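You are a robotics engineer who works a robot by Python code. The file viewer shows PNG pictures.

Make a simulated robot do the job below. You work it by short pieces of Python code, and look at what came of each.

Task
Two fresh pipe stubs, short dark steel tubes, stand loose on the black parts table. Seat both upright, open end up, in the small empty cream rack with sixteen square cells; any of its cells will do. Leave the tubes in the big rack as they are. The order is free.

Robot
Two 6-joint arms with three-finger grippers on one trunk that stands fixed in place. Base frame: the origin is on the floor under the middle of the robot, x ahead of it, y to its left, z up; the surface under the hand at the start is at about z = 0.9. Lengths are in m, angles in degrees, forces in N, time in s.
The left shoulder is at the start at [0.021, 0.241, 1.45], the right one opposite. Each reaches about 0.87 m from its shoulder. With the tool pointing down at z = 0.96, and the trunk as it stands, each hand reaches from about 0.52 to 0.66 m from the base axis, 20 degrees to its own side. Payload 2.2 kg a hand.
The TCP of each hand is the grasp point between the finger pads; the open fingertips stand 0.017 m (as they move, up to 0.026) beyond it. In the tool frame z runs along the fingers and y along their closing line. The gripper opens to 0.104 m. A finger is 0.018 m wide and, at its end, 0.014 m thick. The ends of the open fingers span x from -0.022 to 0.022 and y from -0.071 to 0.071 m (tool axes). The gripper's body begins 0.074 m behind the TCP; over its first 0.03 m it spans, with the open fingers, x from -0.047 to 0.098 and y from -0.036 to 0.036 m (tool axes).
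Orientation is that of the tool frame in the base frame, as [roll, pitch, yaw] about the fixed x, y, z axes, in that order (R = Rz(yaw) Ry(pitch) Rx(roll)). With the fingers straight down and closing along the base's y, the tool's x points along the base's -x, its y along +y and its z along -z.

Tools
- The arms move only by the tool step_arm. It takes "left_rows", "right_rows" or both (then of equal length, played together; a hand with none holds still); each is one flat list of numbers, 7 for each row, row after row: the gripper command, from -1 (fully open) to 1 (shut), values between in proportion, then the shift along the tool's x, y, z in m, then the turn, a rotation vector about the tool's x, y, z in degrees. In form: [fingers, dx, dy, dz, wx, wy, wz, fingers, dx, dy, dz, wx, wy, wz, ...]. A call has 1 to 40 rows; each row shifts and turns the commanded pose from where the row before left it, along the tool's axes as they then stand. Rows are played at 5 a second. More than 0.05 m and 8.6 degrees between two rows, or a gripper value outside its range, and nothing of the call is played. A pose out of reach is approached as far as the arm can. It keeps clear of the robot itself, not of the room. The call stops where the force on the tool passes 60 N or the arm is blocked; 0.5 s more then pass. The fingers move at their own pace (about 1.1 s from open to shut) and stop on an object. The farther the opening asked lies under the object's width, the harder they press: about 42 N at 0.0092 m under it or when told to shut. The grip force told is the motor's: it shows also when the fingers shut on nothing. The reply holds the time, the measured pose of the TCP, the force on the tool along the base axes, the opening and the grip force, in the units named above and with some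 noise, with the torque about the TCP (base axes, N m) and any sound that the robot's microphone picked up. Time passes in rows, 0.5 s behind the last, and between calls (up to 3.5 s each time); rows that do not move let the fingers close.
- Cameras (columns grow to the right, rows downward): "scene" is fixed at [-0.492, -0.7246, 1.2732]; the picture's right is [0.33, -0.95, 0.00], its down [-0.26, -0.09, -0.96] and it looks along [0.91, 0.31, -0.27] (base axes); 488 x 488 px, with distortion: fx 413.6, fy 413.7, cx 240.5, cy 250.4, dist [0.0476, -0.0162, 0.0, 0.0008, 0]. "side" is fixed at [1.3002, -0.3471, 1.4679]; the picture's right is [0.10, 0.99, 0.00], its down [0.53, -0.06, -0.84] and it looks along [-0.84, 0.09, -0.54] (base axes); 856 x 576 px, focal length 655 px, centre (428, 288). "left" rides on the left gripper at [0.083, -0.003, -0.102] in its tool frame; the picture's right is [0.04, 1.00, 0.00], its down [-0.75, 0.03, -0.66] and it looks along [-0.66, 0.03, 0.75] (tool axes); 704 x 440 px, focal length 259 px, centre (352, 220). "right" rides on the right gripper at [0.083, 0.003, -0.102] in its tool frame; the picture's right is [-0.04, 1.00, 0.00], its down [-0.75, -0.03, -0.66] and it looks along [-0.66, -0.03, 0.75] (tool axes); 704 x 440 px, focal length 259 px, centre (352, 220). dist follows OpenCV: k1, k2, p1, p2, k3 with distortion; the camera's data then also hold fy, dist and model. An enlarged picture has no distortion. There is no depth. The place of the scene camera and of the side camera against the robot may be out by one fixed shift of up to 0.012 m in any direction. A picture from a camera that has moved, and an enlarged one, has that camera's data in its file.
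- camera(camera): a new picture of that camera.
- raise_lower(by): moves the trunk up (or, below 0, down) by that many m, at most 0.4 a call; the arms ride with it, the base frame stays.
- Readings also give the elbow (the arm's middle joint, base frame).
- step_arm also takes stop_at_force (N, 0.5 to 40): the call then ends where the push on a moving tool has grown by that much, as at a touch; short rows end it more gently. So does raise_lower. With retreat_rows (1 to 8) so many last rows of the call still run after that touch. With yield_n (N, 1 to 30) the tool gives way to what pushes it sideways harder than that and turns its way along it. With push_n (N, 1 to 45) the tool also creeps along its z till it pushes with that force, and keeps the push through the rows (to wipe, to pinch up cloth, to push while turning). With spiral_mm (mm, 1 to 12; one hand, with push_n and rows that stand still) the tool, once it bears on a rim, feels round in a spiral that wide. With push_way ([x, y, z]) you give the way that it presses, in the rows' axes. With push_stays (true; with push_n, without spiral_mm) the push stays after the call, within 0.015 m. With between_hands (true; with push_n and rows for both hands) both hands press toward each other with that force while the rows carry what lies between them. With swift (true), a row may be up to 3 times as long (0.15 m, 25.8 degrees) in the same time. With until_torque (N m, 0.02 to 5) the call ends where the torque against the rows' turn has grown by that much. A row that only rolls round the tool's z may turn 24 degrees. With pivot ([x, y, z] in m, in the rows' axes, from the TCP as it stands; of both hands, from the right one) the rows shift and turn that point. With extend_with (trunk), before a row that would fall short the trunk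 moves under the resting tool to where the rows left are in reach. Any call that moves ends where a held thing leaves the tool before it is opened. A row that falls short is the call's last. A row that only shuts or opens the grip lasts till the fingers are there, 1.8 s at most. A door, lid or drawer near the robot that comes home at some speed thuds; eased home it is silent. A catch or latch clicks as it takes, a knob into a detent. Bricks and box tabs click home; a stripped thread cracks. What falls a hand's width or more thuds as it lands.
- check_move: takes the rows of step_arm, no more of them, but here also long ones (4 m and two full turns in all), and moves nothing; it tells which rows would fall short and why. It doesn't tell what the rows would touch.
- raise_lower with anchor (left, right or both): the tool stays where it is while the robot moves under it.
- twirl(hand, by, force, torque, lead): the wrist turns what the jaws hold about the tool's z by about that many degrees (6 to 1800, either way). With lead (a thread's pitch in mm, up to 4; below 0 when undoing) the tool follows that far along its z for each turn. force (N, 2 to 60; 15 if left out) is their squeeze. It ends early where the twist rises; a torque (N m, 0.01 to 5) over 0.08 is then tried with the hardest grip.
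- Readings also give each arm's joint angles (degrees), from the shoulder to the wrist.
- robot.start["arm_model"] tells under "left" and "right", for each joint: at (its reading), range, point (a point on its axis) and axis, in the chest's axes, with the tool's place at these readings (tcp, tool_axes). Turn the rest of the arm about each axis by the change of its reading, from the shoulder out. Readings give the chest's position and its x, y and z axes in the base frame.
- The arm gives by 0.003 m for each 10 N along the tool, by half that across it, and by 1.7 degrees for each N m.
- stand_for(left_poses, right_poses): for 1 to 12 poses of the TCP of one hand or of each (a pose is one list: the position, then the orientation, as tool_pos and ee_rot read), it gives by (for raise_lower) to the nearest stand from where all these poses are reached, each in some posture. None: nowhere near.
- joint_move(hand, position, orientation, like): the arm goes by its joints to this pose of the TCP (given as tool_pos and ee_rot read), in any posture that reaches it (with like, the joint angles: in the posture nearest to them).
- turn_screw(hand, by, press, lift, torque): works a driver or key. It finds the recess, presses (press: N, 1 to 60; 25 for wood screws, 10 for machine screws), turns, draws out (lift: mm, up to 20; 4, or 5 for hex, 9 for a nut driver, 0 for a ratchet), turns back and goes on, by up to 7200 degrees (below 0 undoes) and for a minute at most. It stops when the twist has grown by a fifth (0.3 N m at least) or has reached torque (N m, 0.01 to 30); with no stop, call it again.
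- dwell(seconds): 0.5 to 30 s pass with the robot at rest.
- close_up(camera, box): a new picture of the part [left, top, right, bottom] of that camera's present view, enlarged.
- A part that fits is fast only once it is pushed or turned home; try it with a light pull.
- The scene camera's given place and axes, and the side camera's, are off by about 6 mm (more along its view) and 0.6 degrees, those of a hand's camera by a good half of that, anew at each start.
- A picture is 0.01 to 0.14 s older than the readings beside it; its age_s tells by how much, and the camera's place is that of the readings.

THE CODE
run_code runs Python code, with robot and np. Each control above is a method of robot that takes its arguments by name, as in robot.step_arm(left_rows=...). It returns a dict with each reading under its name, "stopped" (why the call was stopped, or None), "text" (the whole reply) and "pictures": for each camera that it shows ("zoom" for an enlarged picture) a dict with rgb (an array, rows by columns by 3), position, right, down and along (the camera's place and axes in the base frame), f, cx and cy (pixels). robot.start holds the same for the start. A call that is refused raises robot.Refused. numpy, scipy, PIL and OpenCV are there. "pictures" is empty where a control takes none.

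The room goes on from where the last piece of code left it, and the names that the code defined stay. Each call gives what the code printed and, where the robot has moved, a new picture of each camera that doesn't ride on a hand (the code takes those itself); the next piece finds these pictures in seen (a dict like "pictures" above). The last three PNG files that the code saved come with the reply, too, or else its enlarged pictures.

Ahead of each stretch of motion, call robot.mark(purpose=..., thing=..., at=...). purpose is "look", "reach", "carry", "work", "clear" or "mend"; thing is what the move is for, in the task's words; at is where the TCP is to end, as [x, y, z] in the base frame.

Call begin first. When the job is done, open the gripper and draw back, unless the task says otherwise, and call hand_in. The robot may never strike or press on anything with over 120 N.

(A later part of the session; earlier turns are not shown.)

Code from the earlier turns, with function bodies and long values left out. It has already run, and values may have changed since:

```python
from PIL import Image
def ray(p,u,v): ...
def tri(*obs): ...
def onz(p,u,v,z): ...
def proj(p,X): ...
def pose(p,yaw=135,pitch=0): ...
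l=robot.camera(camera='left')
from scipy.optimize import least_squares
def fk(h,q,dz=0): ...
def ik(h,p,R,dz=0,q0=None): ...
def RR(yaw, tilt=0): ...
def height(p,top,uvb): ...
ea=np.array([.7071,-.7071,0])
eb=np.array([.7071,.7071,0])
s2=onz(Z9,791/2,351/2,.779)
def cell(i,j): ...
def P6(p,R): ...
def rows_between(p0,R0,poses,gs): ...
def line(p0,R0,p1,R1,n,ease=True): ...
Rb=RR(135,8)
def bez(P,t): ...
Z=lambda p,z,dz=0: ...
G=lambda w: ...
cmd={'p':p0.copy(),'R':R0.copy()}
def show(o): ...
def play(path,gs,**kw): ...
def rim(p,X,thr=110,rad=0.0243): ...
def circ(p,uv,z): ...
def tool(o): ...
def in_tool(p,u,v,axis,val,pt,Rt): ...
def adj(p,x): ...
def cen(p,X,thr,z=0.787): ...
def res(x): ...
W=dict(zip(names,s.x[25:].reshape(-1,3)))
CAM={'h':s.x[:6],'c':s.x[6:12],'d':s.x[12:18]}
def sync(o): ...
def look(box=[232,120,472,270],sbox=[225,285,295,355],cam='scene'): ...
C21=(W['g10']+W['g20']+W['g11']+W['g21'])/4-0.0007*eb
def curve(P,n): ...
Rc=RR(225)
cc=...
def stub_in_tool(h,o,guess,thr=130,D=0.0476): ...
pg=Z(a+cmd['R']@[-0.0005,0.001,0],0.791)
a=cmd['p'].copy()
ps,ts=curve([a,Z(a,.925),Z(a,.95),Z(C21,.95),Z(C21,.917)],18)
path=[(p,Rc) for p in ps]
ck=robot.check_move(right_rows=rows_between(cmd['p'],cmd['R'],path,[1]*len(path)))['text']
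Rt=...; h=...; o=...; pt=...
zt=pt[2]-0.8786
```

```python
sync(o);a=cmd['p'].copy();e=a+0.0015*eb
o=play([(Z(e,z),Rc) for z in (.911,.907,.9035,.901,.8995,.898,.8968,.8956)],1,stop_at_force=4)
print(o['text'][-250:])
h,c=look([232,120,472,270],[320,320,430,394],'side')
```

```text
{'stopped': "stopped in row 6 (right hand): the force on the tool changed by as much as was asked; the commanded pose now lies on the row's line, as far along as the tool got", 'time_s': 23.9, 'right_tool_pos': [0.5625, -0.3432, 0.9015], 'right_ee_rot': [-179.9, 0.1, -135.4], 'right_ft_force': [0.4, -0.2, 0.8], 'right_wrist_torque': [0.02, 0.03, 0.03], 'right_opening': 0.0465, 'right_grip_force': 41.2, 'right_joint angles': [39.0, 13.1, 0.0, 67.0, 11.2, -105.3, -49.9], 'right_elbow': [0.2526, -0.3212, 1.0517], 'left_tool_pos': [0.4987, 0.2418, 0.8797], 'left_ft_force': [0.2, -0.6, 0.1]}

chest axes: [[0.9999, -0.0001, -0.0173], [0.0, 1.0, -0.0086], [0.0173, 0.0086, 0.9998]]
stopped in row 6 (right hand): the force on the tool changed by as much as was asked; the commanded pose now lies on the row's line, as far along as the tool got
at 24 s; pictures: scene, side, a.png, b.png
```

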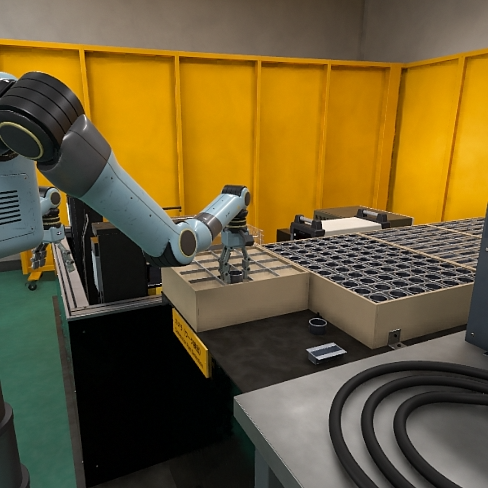

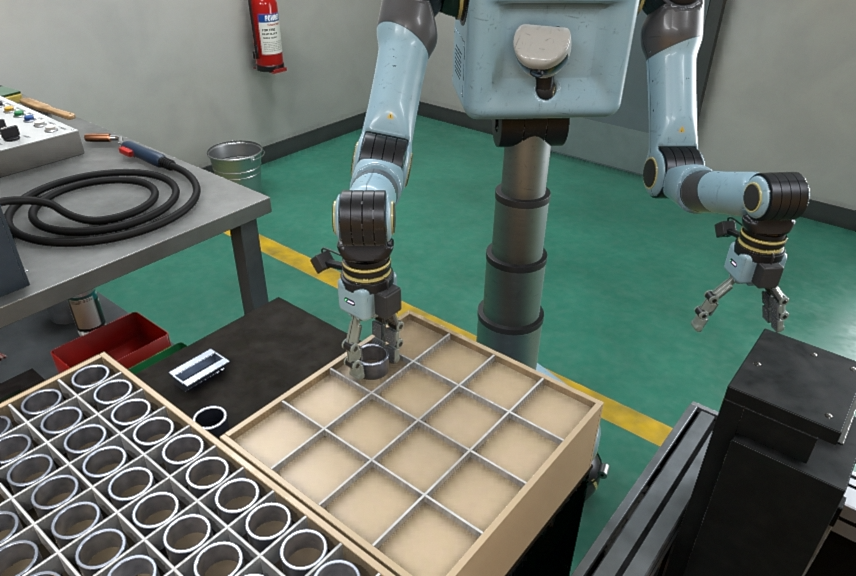

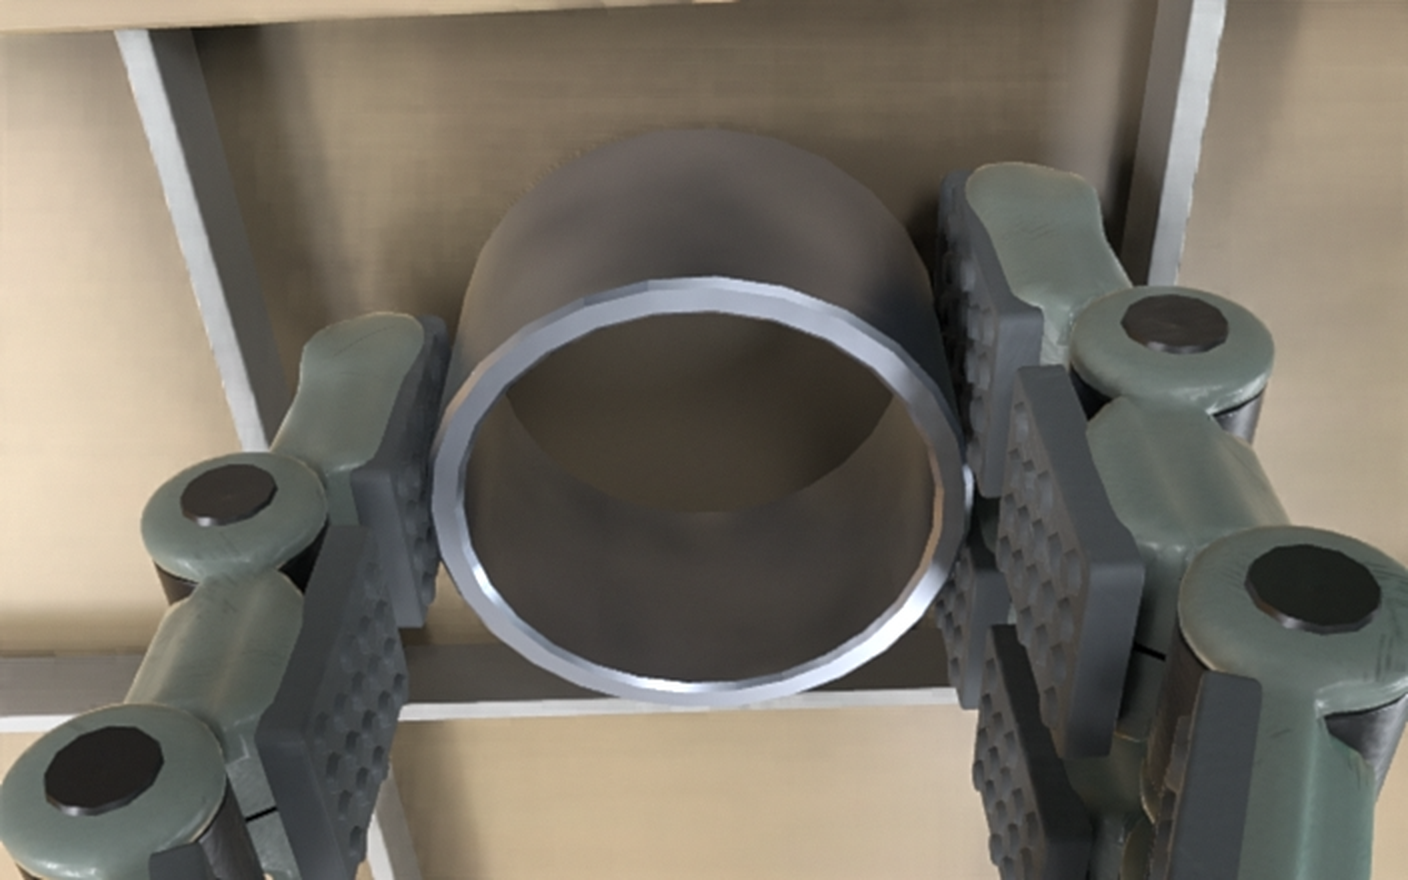

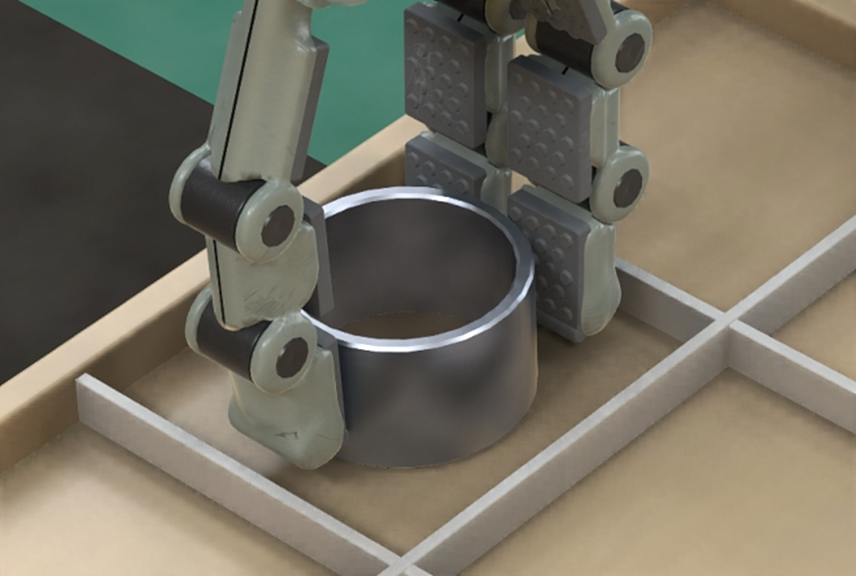

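```python
sync(o);a=cmd['p'].copy();zplace=a[2]
g2=Z(W['s2']-Rb[:,2]*0.022+0.001*eb,0.792)
gr=G(0.052)
pre=[(a,cmd['R']),(a,cmd['R'])]
ps,ts=curve([a,Z(a,.96),Z(a,.95),Z(a,.94),Z(g2,.945)],22)
L=np.array([np.linalg.norm((p-a)[:2]) for p in ps]);fr=L/L[-1]
up=[(Z(a,a[2]+d),cmd['R']) for d in (.003,.010,.020,.030)]
b=up[-1][0]
ps,ts=curve([b,Z(a,.945),Z(g2,.945)],18)
ps=ps[1:];ts=ts[1:]
go=[(p,RR(225-90*t,8*t)) for p,t in zip(ps,ts)]
ggo=G(0.052+0.02*np.clip(np.arange(len(go))/6,0,1))
ck=robot.check_move(right_rows=rows_between(cmd['p'],cmd['R'],pre+up+go,[gr]*6+list(ggo)))['text'];print(ck)
if ck.startswith('every'):
    robot.mark(purpose='clear',thing='near pipe stub',at=b.tolist())
    o=play(pre+up,gr)
    if o['stopped'] is None and o['right_grip_force']<2:
        robot.mark(purpose='reach',thing='far pipe stub',at=g2.tolist())
        o=play(go,ggo)
    h,c=look([192,40,512,240],[320,320,430,394],'side');pt,Rt=tool(o);print(Rt.T@(W['s2']-pt))
    Image.fromarray(robot.camera(camera='left')['pictures']['left']['rgb']).resize((1408,880),Image.LANCZOS).save('c.png')
```

```text
every row is in reach
{'stopped': None, 'time_s': 25.7, 'right_tool_pos': [0.5624, -0.3441, 0.9312], 'right_ee_rot': [179.7, 0.0, -135.2], 'right_ft_force': [-0.3, -0.7, 1.1], 'right_wrist_torque': [0.03, 0.0, 0.0], 'right_opening': 0.052, 'right_grip_force': 0.1, 'right_joint angles': [40.7, 13.6, 0.0, 69.3, 11.8, -109.7, -49.5], 'right_elbow': [0.262, -0.3236, 1.0631], 'left_tool_pos': [0.4988, 0.2418, 0.8797], 'left_ft_force': [-0.2, 0.3, -0.4]}
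{'stopped': None, 'time_s': 29.6, 'right_tool_pos': [0.5467, -0.5841, 0.9449], 'right_ee_rot': [180.0, 7.8, 135.3], 'right_ft_force': [0.2, -0.1, 0.0], 'right_wrist_torque': [0.0, 0.02, -0.03], 'right_opening': 0.0721, 'right_grip_force': 0.1, 'right_joint angles': [46.0, 35.6, 0.0, 49.7, 22.2, -92.5, 22.0], 'right_elbow': [0.2481, -0.4403, 1.1225], 'left_tool_pos': [0.4988, 0.2418, 0.8797], 'left_ft_force': [-0.6, -0.1, -0.2]}
[ 0.0173 -0.0011  0.1576]
at 30 s; pictures: scene, side, a.png, b.png, c.png
```

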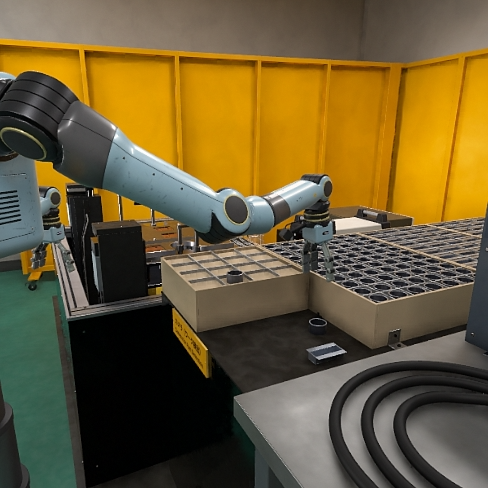

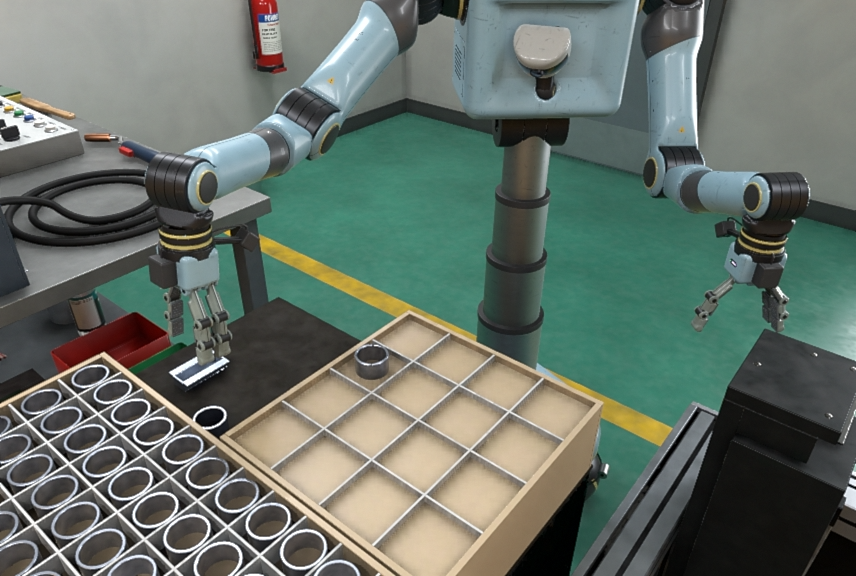

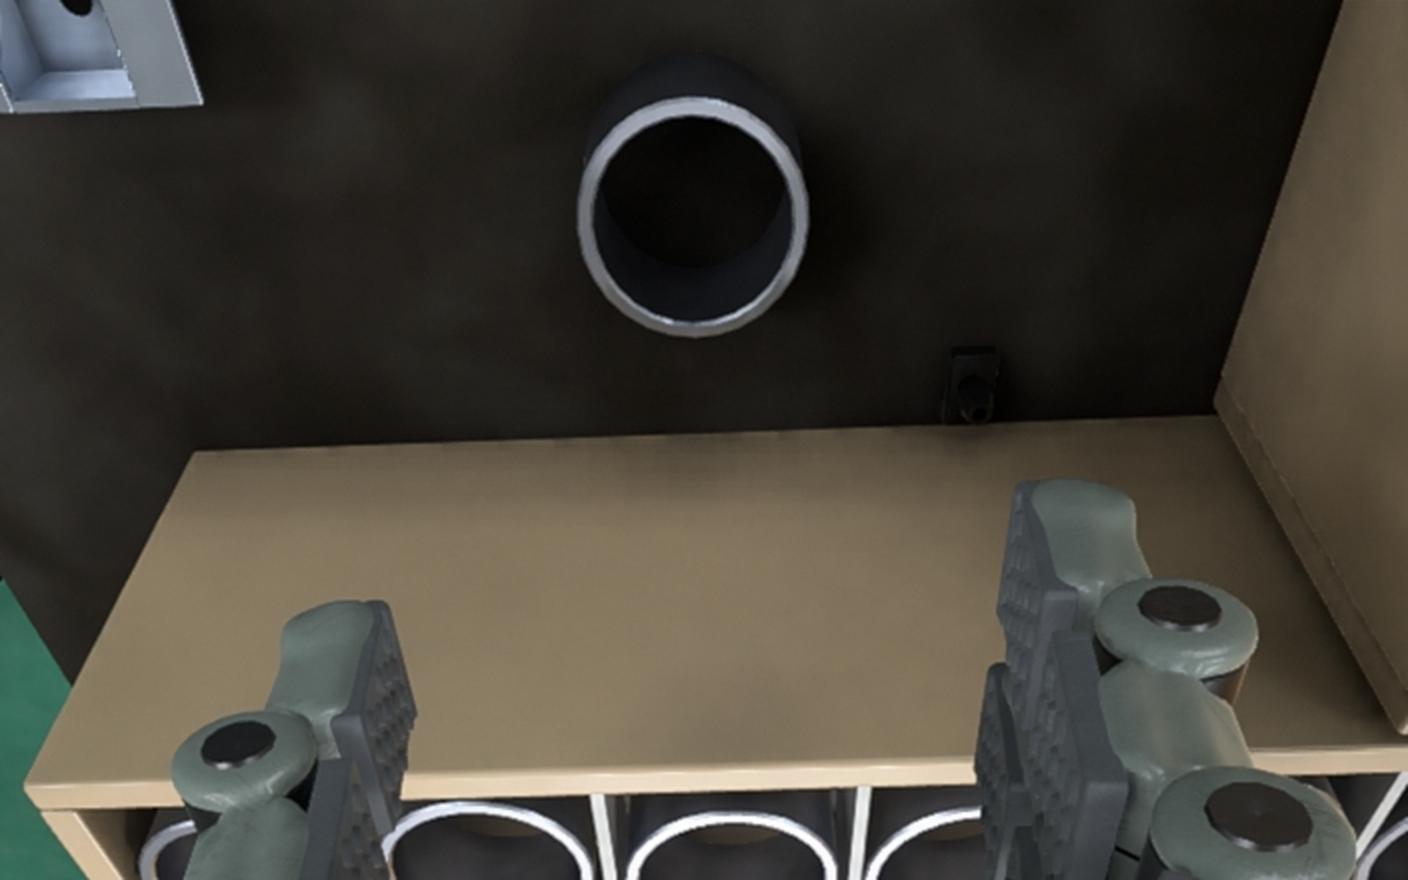

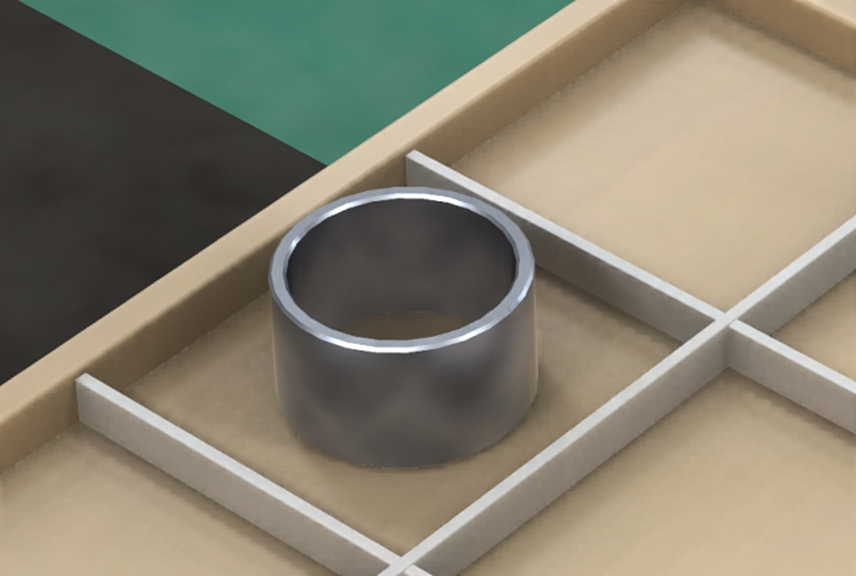

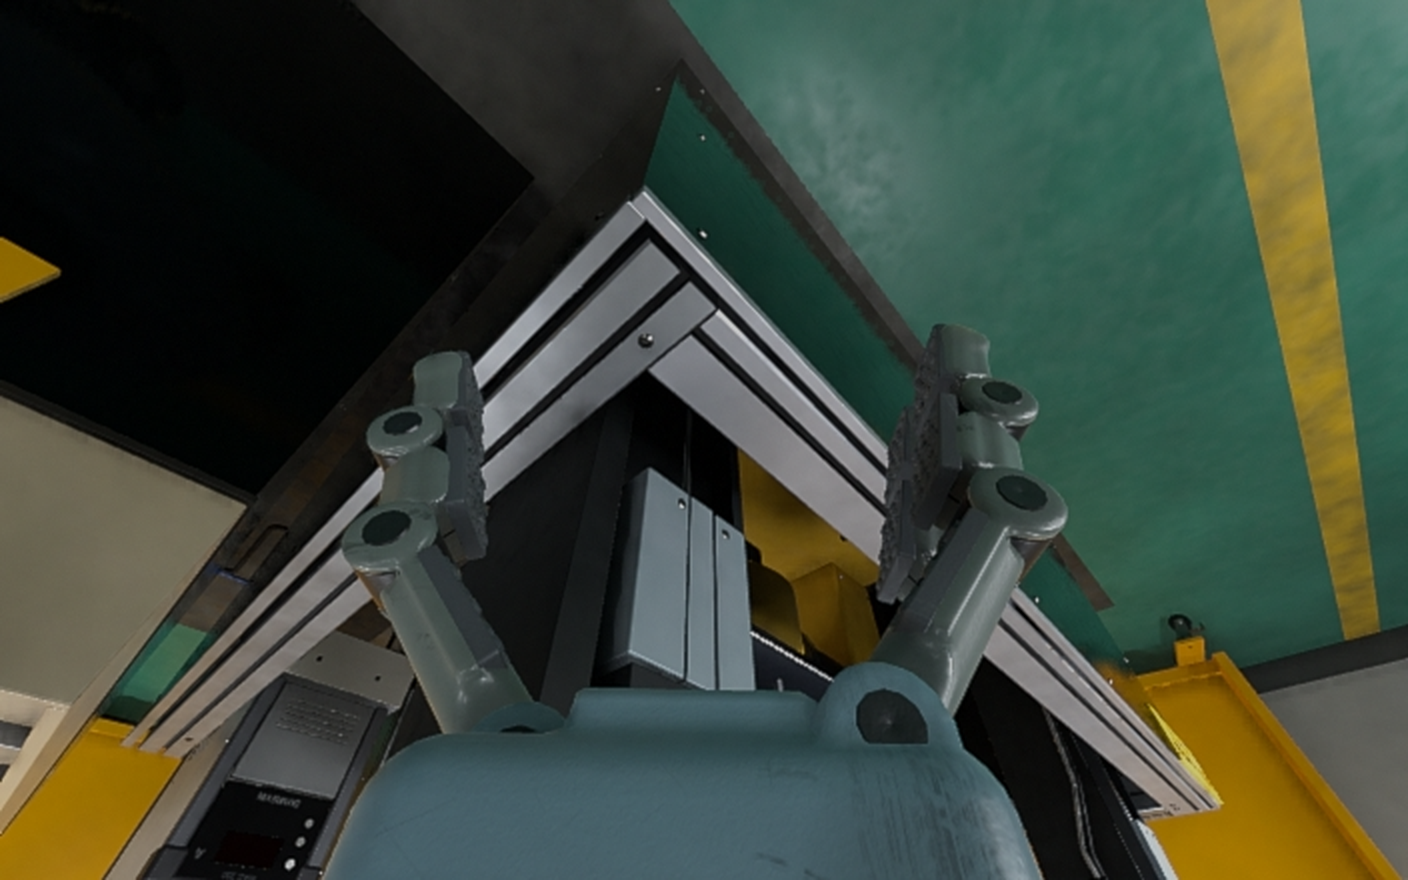

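```python
L2=robot.camera(camera='left')['pictures']['left']
print('frame',tri((L,331,66),(L2,643/2,187/2)),'box',tri((L,330,175),(L2,648/2,467/2)),tri((L,325,225),(L2,629/2,650/2)))
cc=circ(h,rim(h,W['s2'],75),W['s2'][2]);print(cc);s2=np.r_[cc[0],W['s2'][2]]
print('wall gap',(onz(h,700/2,433/2,.7605)-s2)@ea,(onz(h,700/2,765/2,.88)-s2)@ea)
C31=Z(a,0.8786)+ea*0.0873;Rd=RR(225,8);c2=C31-Rd[:,2]*0.022
for d in (0.085,0.095,0.105):
    gg=Z(g2,.79,d)
    ps,ts=curve([gg,Z(gg,.935,d),Z(gg,.955,d),Z(c2,.955,d),Z(c2,.92,d)],22)
    Lh=np.array([np.linalg.norm((p-gg)[:2]) for p in ps]);fr=Lh/Lh[-1]
    seq=[(gg,Rb)]+[(p,RR(135+90*t,8)) for p,t in zip(ps,fr)]+[(Z(c2,.898,d),Rd),(Z(c2,.99,d),Rd)]
    print(d,robot.check_move(right_rows=rows_between(pt,Rt,seq,[0]*len(seq)))['text'])
```

```text
Traceback (most recent call last):
  File "code27", line 3, in <module>
    print('frame',tri((L,331,66),(L2,643/2,187/2)),'box',tri((L,330,175),(L2,648/2,467/2)),tri((L,325,225),(L2,629/2,650/2)))
                  ~~~^^^^^^^^^^^^^^^^^^^^^^^^^^^^^
  File "code2", line 15, in tri
    o,d=ray(p,u,v);M=np.eye(3)-np.outer(d,d);A+=M;b+=M@o;rs.append((o,M))
        ~~~^^^^^^^
  File "code2", line 9, in ray
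    x=(u-p['cx'])/p['f'];y=(v-p['cy'])/p['f']
         ~^^^^^^
IndexError: only integers, slices (`:`), ellipsis (`...`), numpy.newaxis (`None`) and integer or boolean arrays are valid indices
at 30 s; pictures: none, as the robot has not moved
```

```python
L1=l['pictures']['left']
print('frame',tri((L1,331,66),(L2,643/2,187/2)),'box',tri((L1,330,175),(L2,648/2,467/2)),tri((L1,325,225),(L2,629/2,650/2)))
cc=circ(h,rim(h,W['s2'],75),W['s2'][2]);print(cc);s2=np.r_[cc[0],W['s2'][2]]
print('wall gap',(onz(h,700/2,433/2,.7605)-s2)@ea,(onz(h,700/2,765/2,.88)-s2)@ea)
C31=Z(a,0.8786)+ea*0.0873;Rd=RR(225,8);c2=C31-Rd[:,2]*0.022
for d in (0.085,0.095,0.105):
    gg=Z(g2,.79,d)
    ps,ts=curve([gg,Z(gg,.935,d),Z(gg,.955,d),Z(c2,.955,d),Z(c2,.92,d)],22)
    Lh=np.array([np.linalg.norm((p-gg)[:2]) for p in ps]);fr=Lh/Lh[-1]
    seq=[(gg,Rb)]+[(p,RR(135+90*t,8)) for p,t in zip(ps,fr)]+[(Z(c2,.898,d),Rd),(Z(c2,.99,d),Rd)]
    print(d,robot.check_move(right_rows=rows_between(pt,Rt,seq,[0]*len(seq)))['text'])
```

```text
frame (array([0.4984, 0.2098, 0.6852]), [0.0007, 0.0007]) box (array([0.6585, 0.2101, 0.7341]), [0.0008, 0.0008]) (array([0.6672, 0.2106, 0.8562]), [0.0008, 0.0008])
(array([ 0.551 , -0.5905]), np.float64(0.04778976155870323), np.float64(0.00013778230605803108))
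wall gap 0.06460541444032107 0.06452789142175516
0.085 every row is in reach
0.095 every row is in reach
0.105 every row is in reach
at 30 s; pictures: scene, side
```

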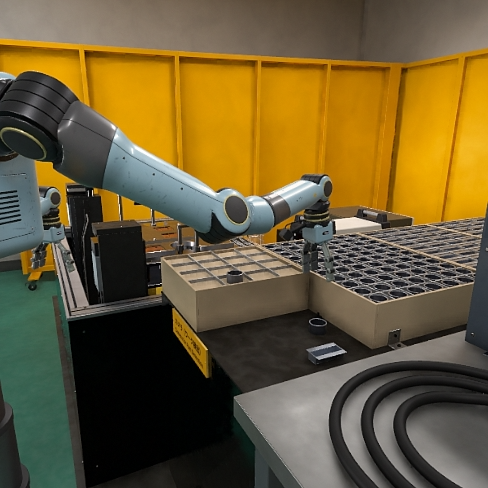

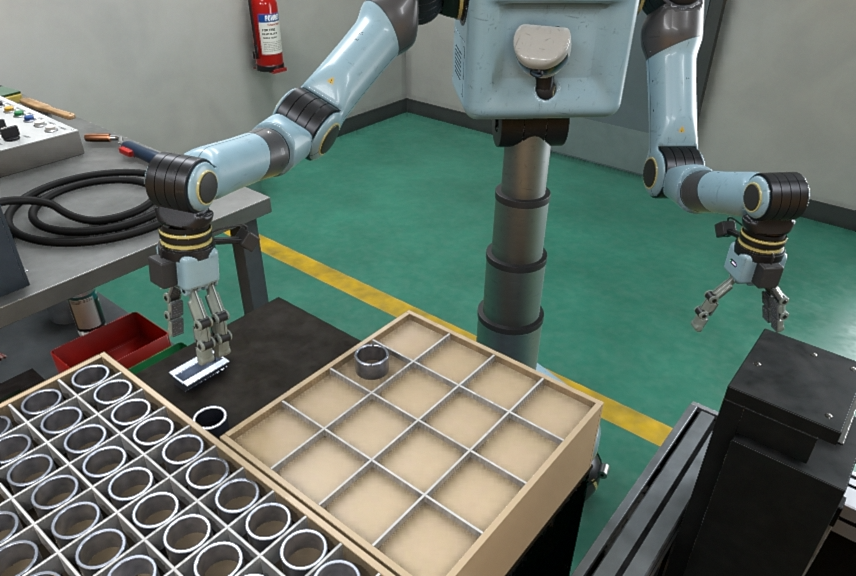

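```python
g2=Z(s2-Rb[:,2]*0.022+0.001*eb,0.792)
robot.mark(purpose='reach',thing='far pipe stub',at=g2.tolist())
o=robot.raise_lower(by=-0.10);show(o)
if o['stopped'] is None:
    h=adj(robot.close_up(camera='right',box=[232,80,472,230])['pictures']['zoom'],CAM['h'])
    cc=circ(h,rim(h,s2,75,0.021),s2[2]);print(cc)
    if cc[2]<0.0005: s2=np.r_[cc[0],s2[2]];g2=Z(s2-Rb[:,2]*0.022+0.001*eb,0.792)
    sync(o);a=cmd['p'].copy();ps,ts=curve([a,Z(g2,.825),Z(g2,.803)],6)
    o=play([(p,Rb) for p in ps],G(0.072))
    h,c=look(sbox=[275,262,360,347]);pt,Rt=tool(o)
    cc=circ(h,rim(h,s2,90,0.021),s2[2]);print(cc,Rt.T@(np.r_[cc[0],s2[2]]-pt))
```

```text
{'stopped': None, 'time_s': 31.4, 'right_tool_pos': [0.5473, -0.5844, 0.8448], 'right_ee_rot': [179.9, 7.7, 135.4], 'right_ft_force': [-0.1, 0.5, -0.6], 'right_wrist_torque': [0.0, -0.02, -0.01], 'right_opening': 0.0721, 'right_grip_force': 0.0, 'right_joint angles': [45.5, 36.7, 0.0, 53.4, 24.1, -93.8, 23.0], 'right_elbow': [0.241, -0.4425, 1.0154], 'left_tool_pos': [0.4987, 0.2422, 0.7804], 'left_ft_force': [0.2, -0.2, -0.6]}
(array([ 0.5498, -0.5897]), np.float64(0.047800079648373496), np.float64(9.131251674333093e-05))
{'stopped': None, 'time_s': 32.9, 'right_tool_pos': [0.5502, -0.5866, 0.8018], 'right_ee_rot': [-180.0, 7.9, 134.9], 'right_ft_force': [-0.4, 0.2, 0.7], 'right_wrist_torque': [-0.01, 0.01, 0.02], 'right_opening': 0.0719, 'right_grip_force': 0.0, 'right_joint angles': [45.2, 35.0, 0.0, 46.7, 22.8, -87.0, 21.9], 'right_elbow': [0.2447, -0.4375, 1.0107], 'left_tool_pos': [0.4986, 0.2427, 0.7793], 'left_ft_force': [-0.1, -0.1, 0.7]}
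(array([ 0.5495, -0.5892]), np.float64(0.04741522195712913), np.float64(0.0002397795744160251)) [ 0.0007 -0.0023  0.0155]
at 33 s; pictures: scene, side, a.png, b.png
```

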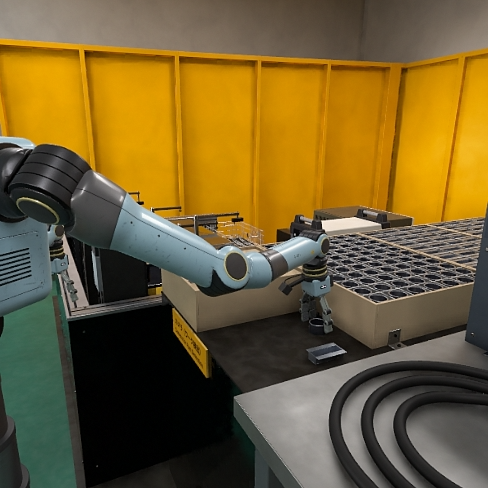

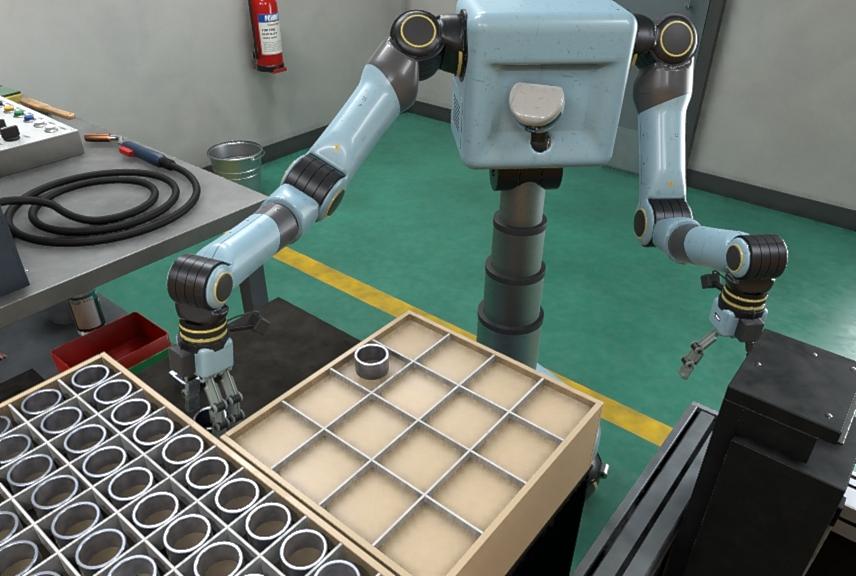

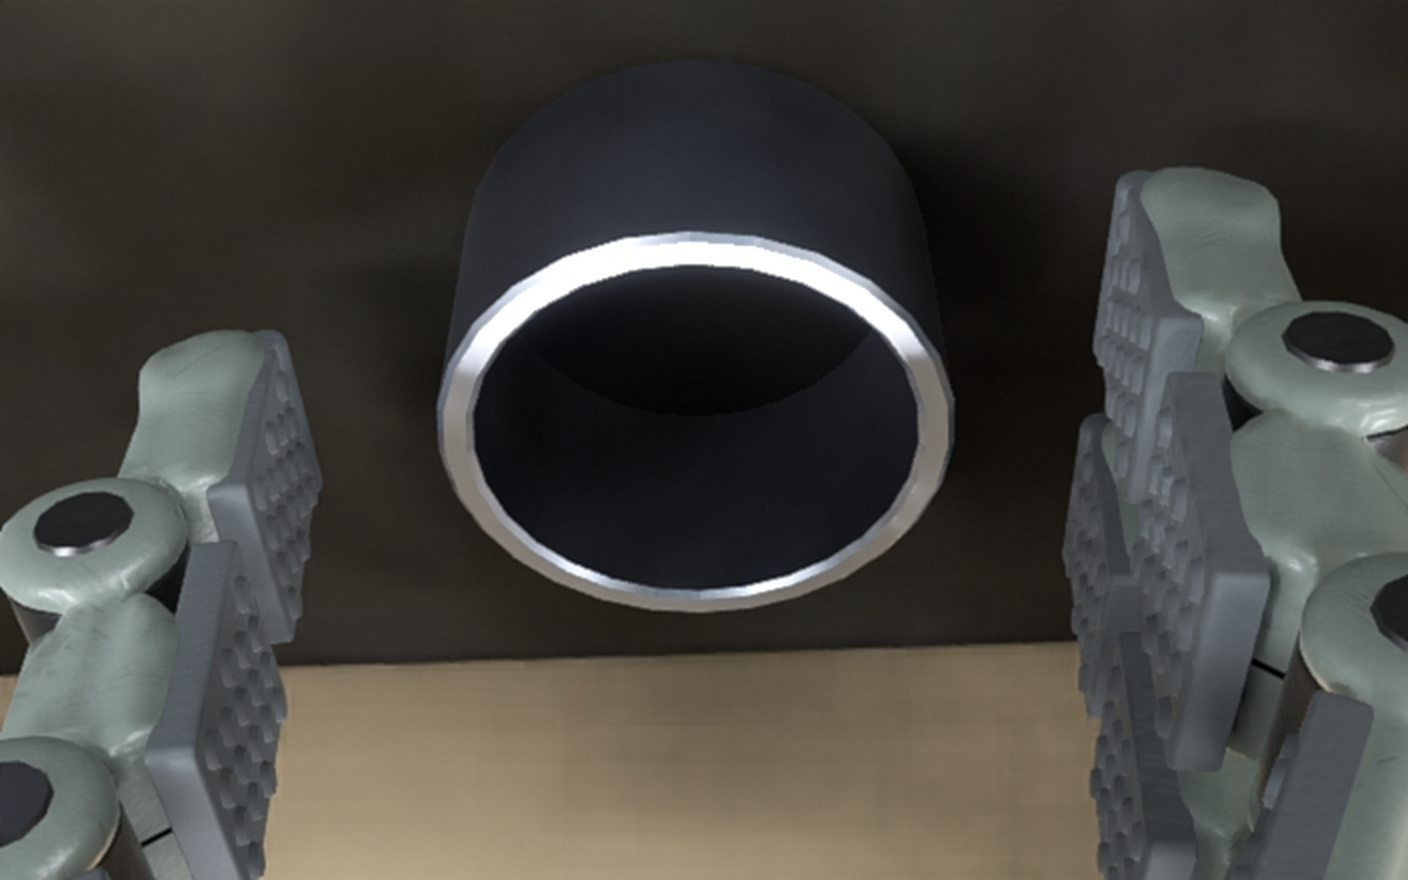

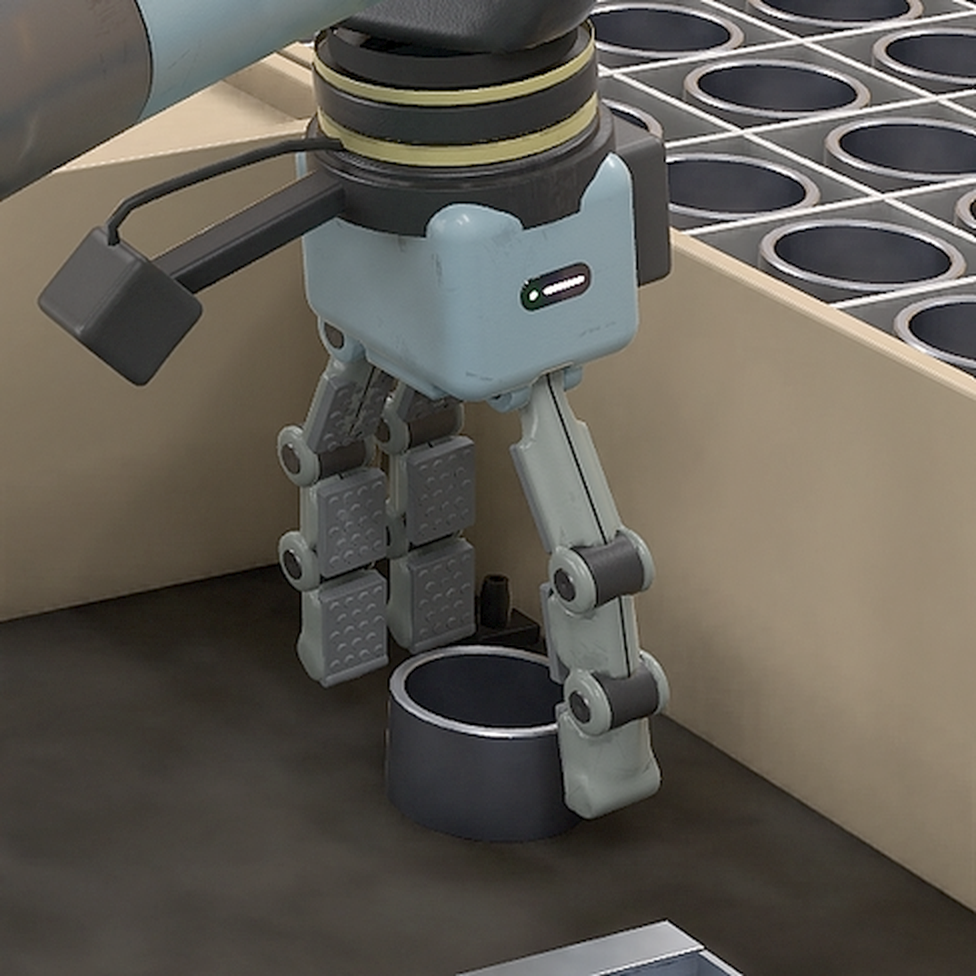

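```python
s2=np.r_[cc[0],s2[2]]
sync(o);a=cmd['p'].copy();pg=Z(s2-Rb[:,2]*0.021+0.0015*eb,0.7918)
o=play([(a+(pg-a)*t,Rb) for t in (.3,.75,1,1,1)],[G(0.072),G(0.066),G(0.06),1,1]);og2=o
h,c=look(sbox=[275,262,360,347]);Image.open('a.png').save('c.png')
if o['stopped'] is None and 0.044<o['right_opening']<0.05:
    robot.mark(purpose='carry',thing='far pipe stub',at=Z(c2,.902).tolist())
    o=play([(pg+[0,0,z],Rb) for z in (.003,.009,.015)],1)
    h,c=look(sbox=[275,262,360,347])
```

```text
{'stopped': None, 'time_s': 34.8, 'right_tool_pos': [0.5465, -0.5861, 0.7928], 'right_ee_rot': [-179.9, 8.0, 135.0], 'right_ft_force': [-1.4, 0.1, 1.7], 'right_wrist_torque': [-0.02, 0.06, -0.09], 'right_opening': 0.0473, 'right_grip_force': 40.0, 'right_joint angles': [44.5, 34.8, 0.0, 46.2, 22.8, -85.7, 21.8], 'right_elbow': [0.244, -0.437, 1.0101], 'left_tool_pos': [0.4985, 0.2428, 0.7793], 'left_ft_force': [0.1, -0.6, 0.7]}
{'stopped': None, 'time_s': 36.0, 'right_tool_pos': [0.547, -0.5874, 0.8076], 'right_ee_rot': [180.0, 8.1, 135.0], 'right_ft_force': [0.7, -0.1, -0.6], 'right_wrist_torque': [0.02, -0.01, -0.03], 'right_opening': 0.0473, 'right_grip_force': 39.9, 'right_joint angles': [44.3, 35.5, 0.0, 49.1, 23.4, -88.1, 22.5], 'right_elbow': [0.2415, -0.4389, 1.0097], 'left_tool_pos': [0.4987, 0.2427, 0.7792], 'left_ft_force': [-0.9, -0.4, 0.3]}
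at 36 s; pictures: scene, side, c.png, a.png, b.png
```

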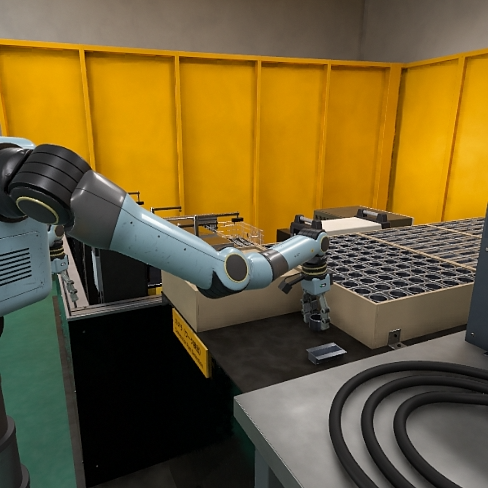

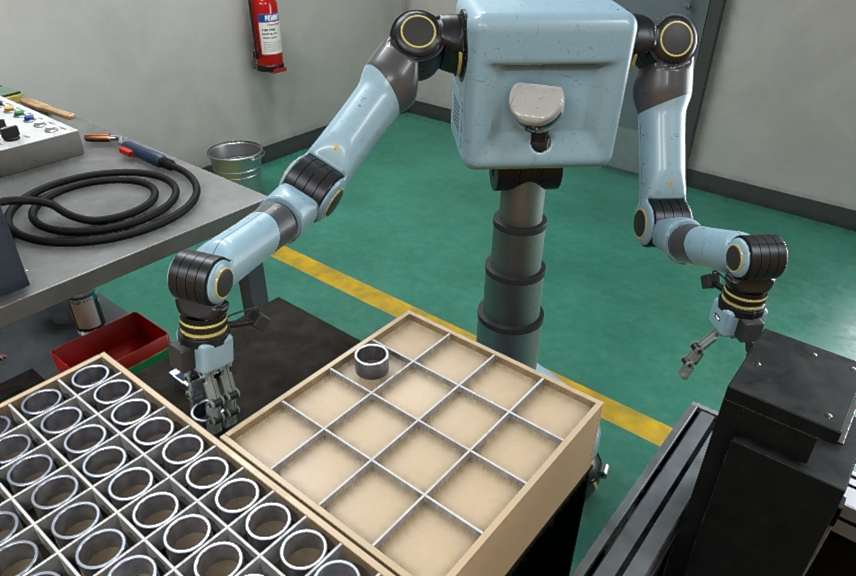

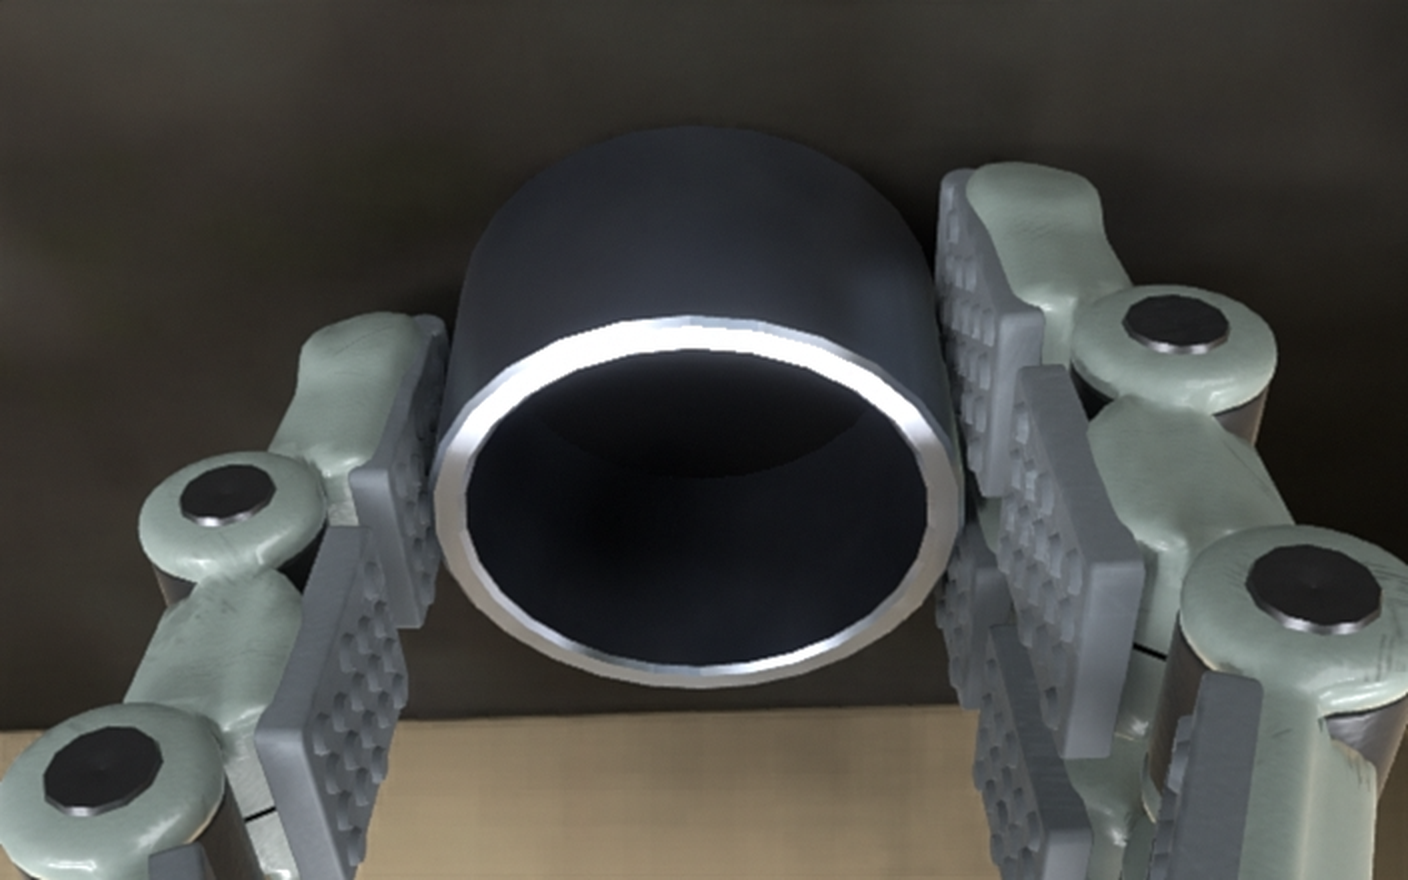

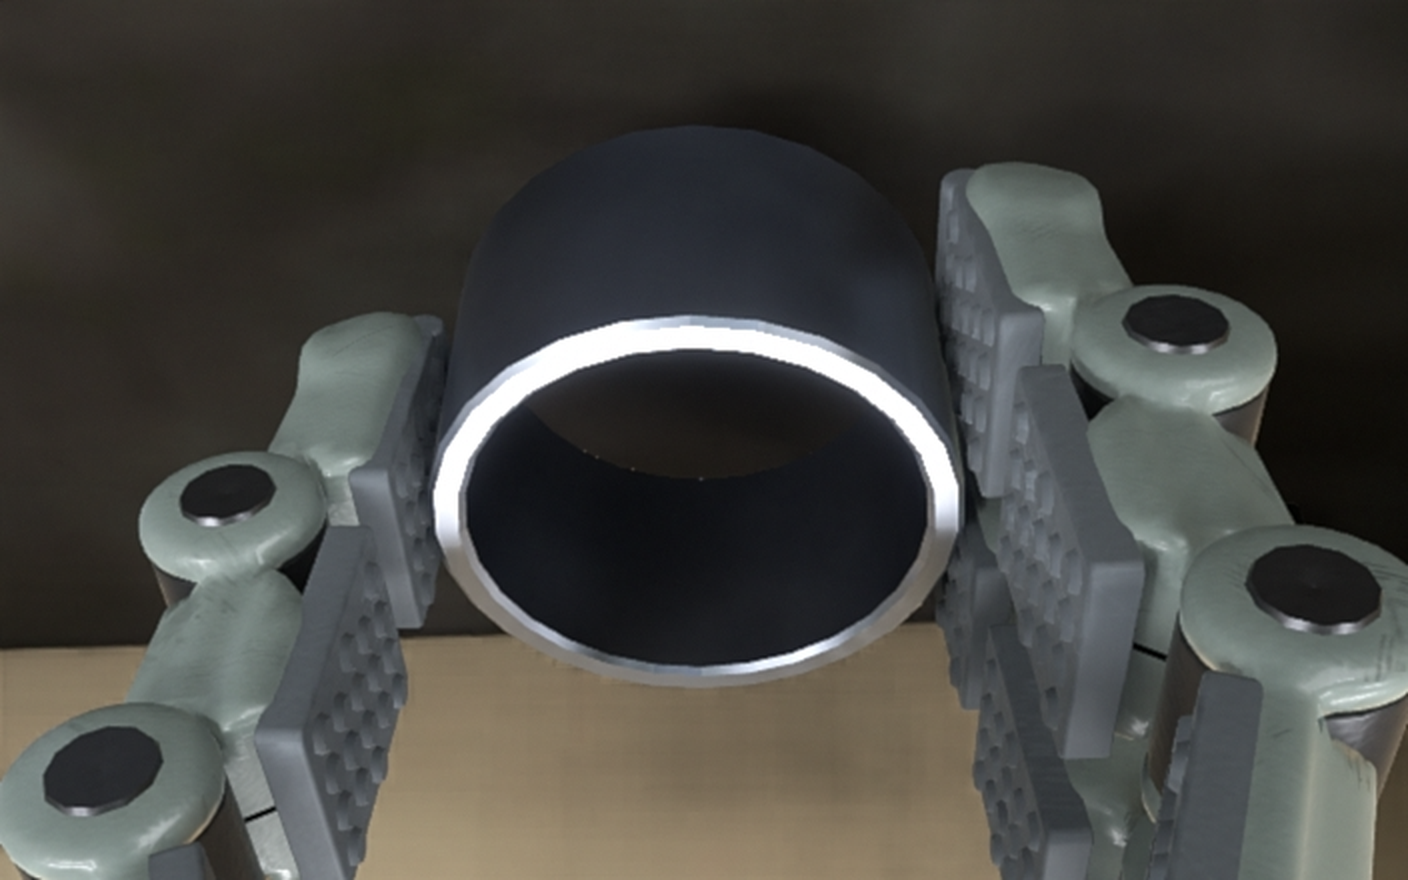

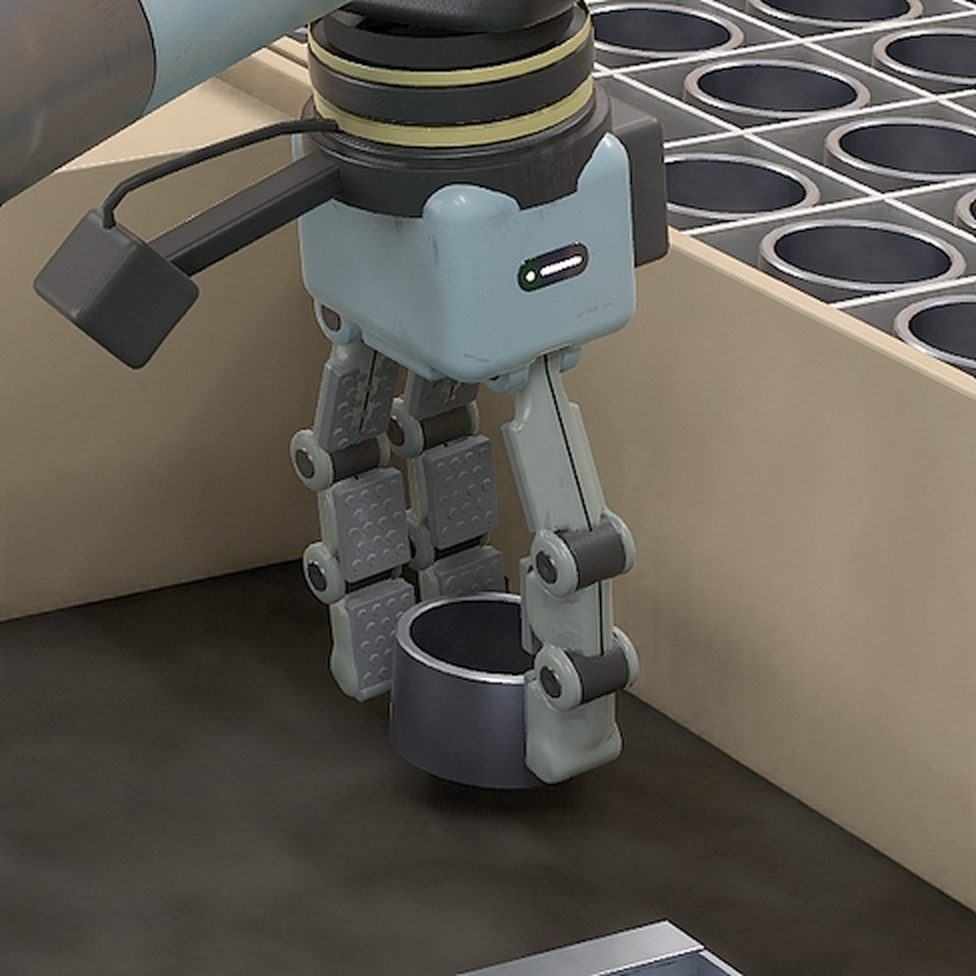

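```python
sync(o);a=cmd['p'].copy()
ps,ts=curve([a,Z(a,.935),Z(a,.955),Z(c2,.955),Z(c2,.921)],20)
Lh=np.array([np.linalg.norm((p-a)[:2]) for p in ps]);fr=Lh/Lh[-1]
# spread the turn so that no row passes the limit
k=np.arange(1,21);fr=np.clip((k-5)/15,0,1);fr=0.6*(0.5-0.5*np.cos(np.pi*fr))+0.4*fr
path=[(p,RR(135+90*t,8)) for p,t in zip(ps,fr)]
print(np.diff(np.r_[0,fr]).max()*90,[(round(p[2],3),round(float((W['g20']-p)@eb-0.008),3),round(90*t)) for p,t in zip(ps,fr)][5:14])
ck=robot.check_move(right_rows=rows_between(cmd['p'],cmd['R'],path,[1]*len(path)))['text'];print(ck)
if ck.startswith('every'):
    o=play(path,1)
    h,c=look([232,120,472,270],[260,335,410,436],'side');pt,Rt=tool(o);print(c2,pt-c2)
```

```text
8.044537016453287 [(np.float64(0.87), 0.132, 3), (np.float64(0.89), 0.129, 7), (np.float64(0.909), 0.12, 12), (np.float64(0.926), 0.106, 19), (np.float64(0.936), 0.086, 26), (np.float64(0.942), 0.065, 33), (np.float64(0.944), 0.044, 41), (np.float64(0.944), 0.023, 49), (np.float64(0.943), 0.005, 57)]
every row is in reach
{'stopped': None, 'time_s': 40.4, 'right_tool_pos': [0.6225, -0.4076, 0.9193], 'right_ee_rot': [-179.8, 7.9, -135.3], 'right_ft_force': [0.2, -0.6, -0.7], 'right_wrist_torque': [0.01, 0.0, 0.0], 'right_opening': 0.0473, 'right_grip_force': 39.5, 'right_joint angles': [56.5, 21.2, 0.0, 57.5, 20.9, -107.7, -54.4], 'right_elbow': [0.3101, -0.3678, 1.0312], 'left_tool_pos': [0.4986, 0.2427, 0.7792], 'left_ft_force': [-0.5, 0.2, 0.6]}
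[ 0.6221 -0.4071  0.9004] [ 0.0004 -0.0005  0.0189]
at 40 s; pictures: scene, side, a.png, b.png
```

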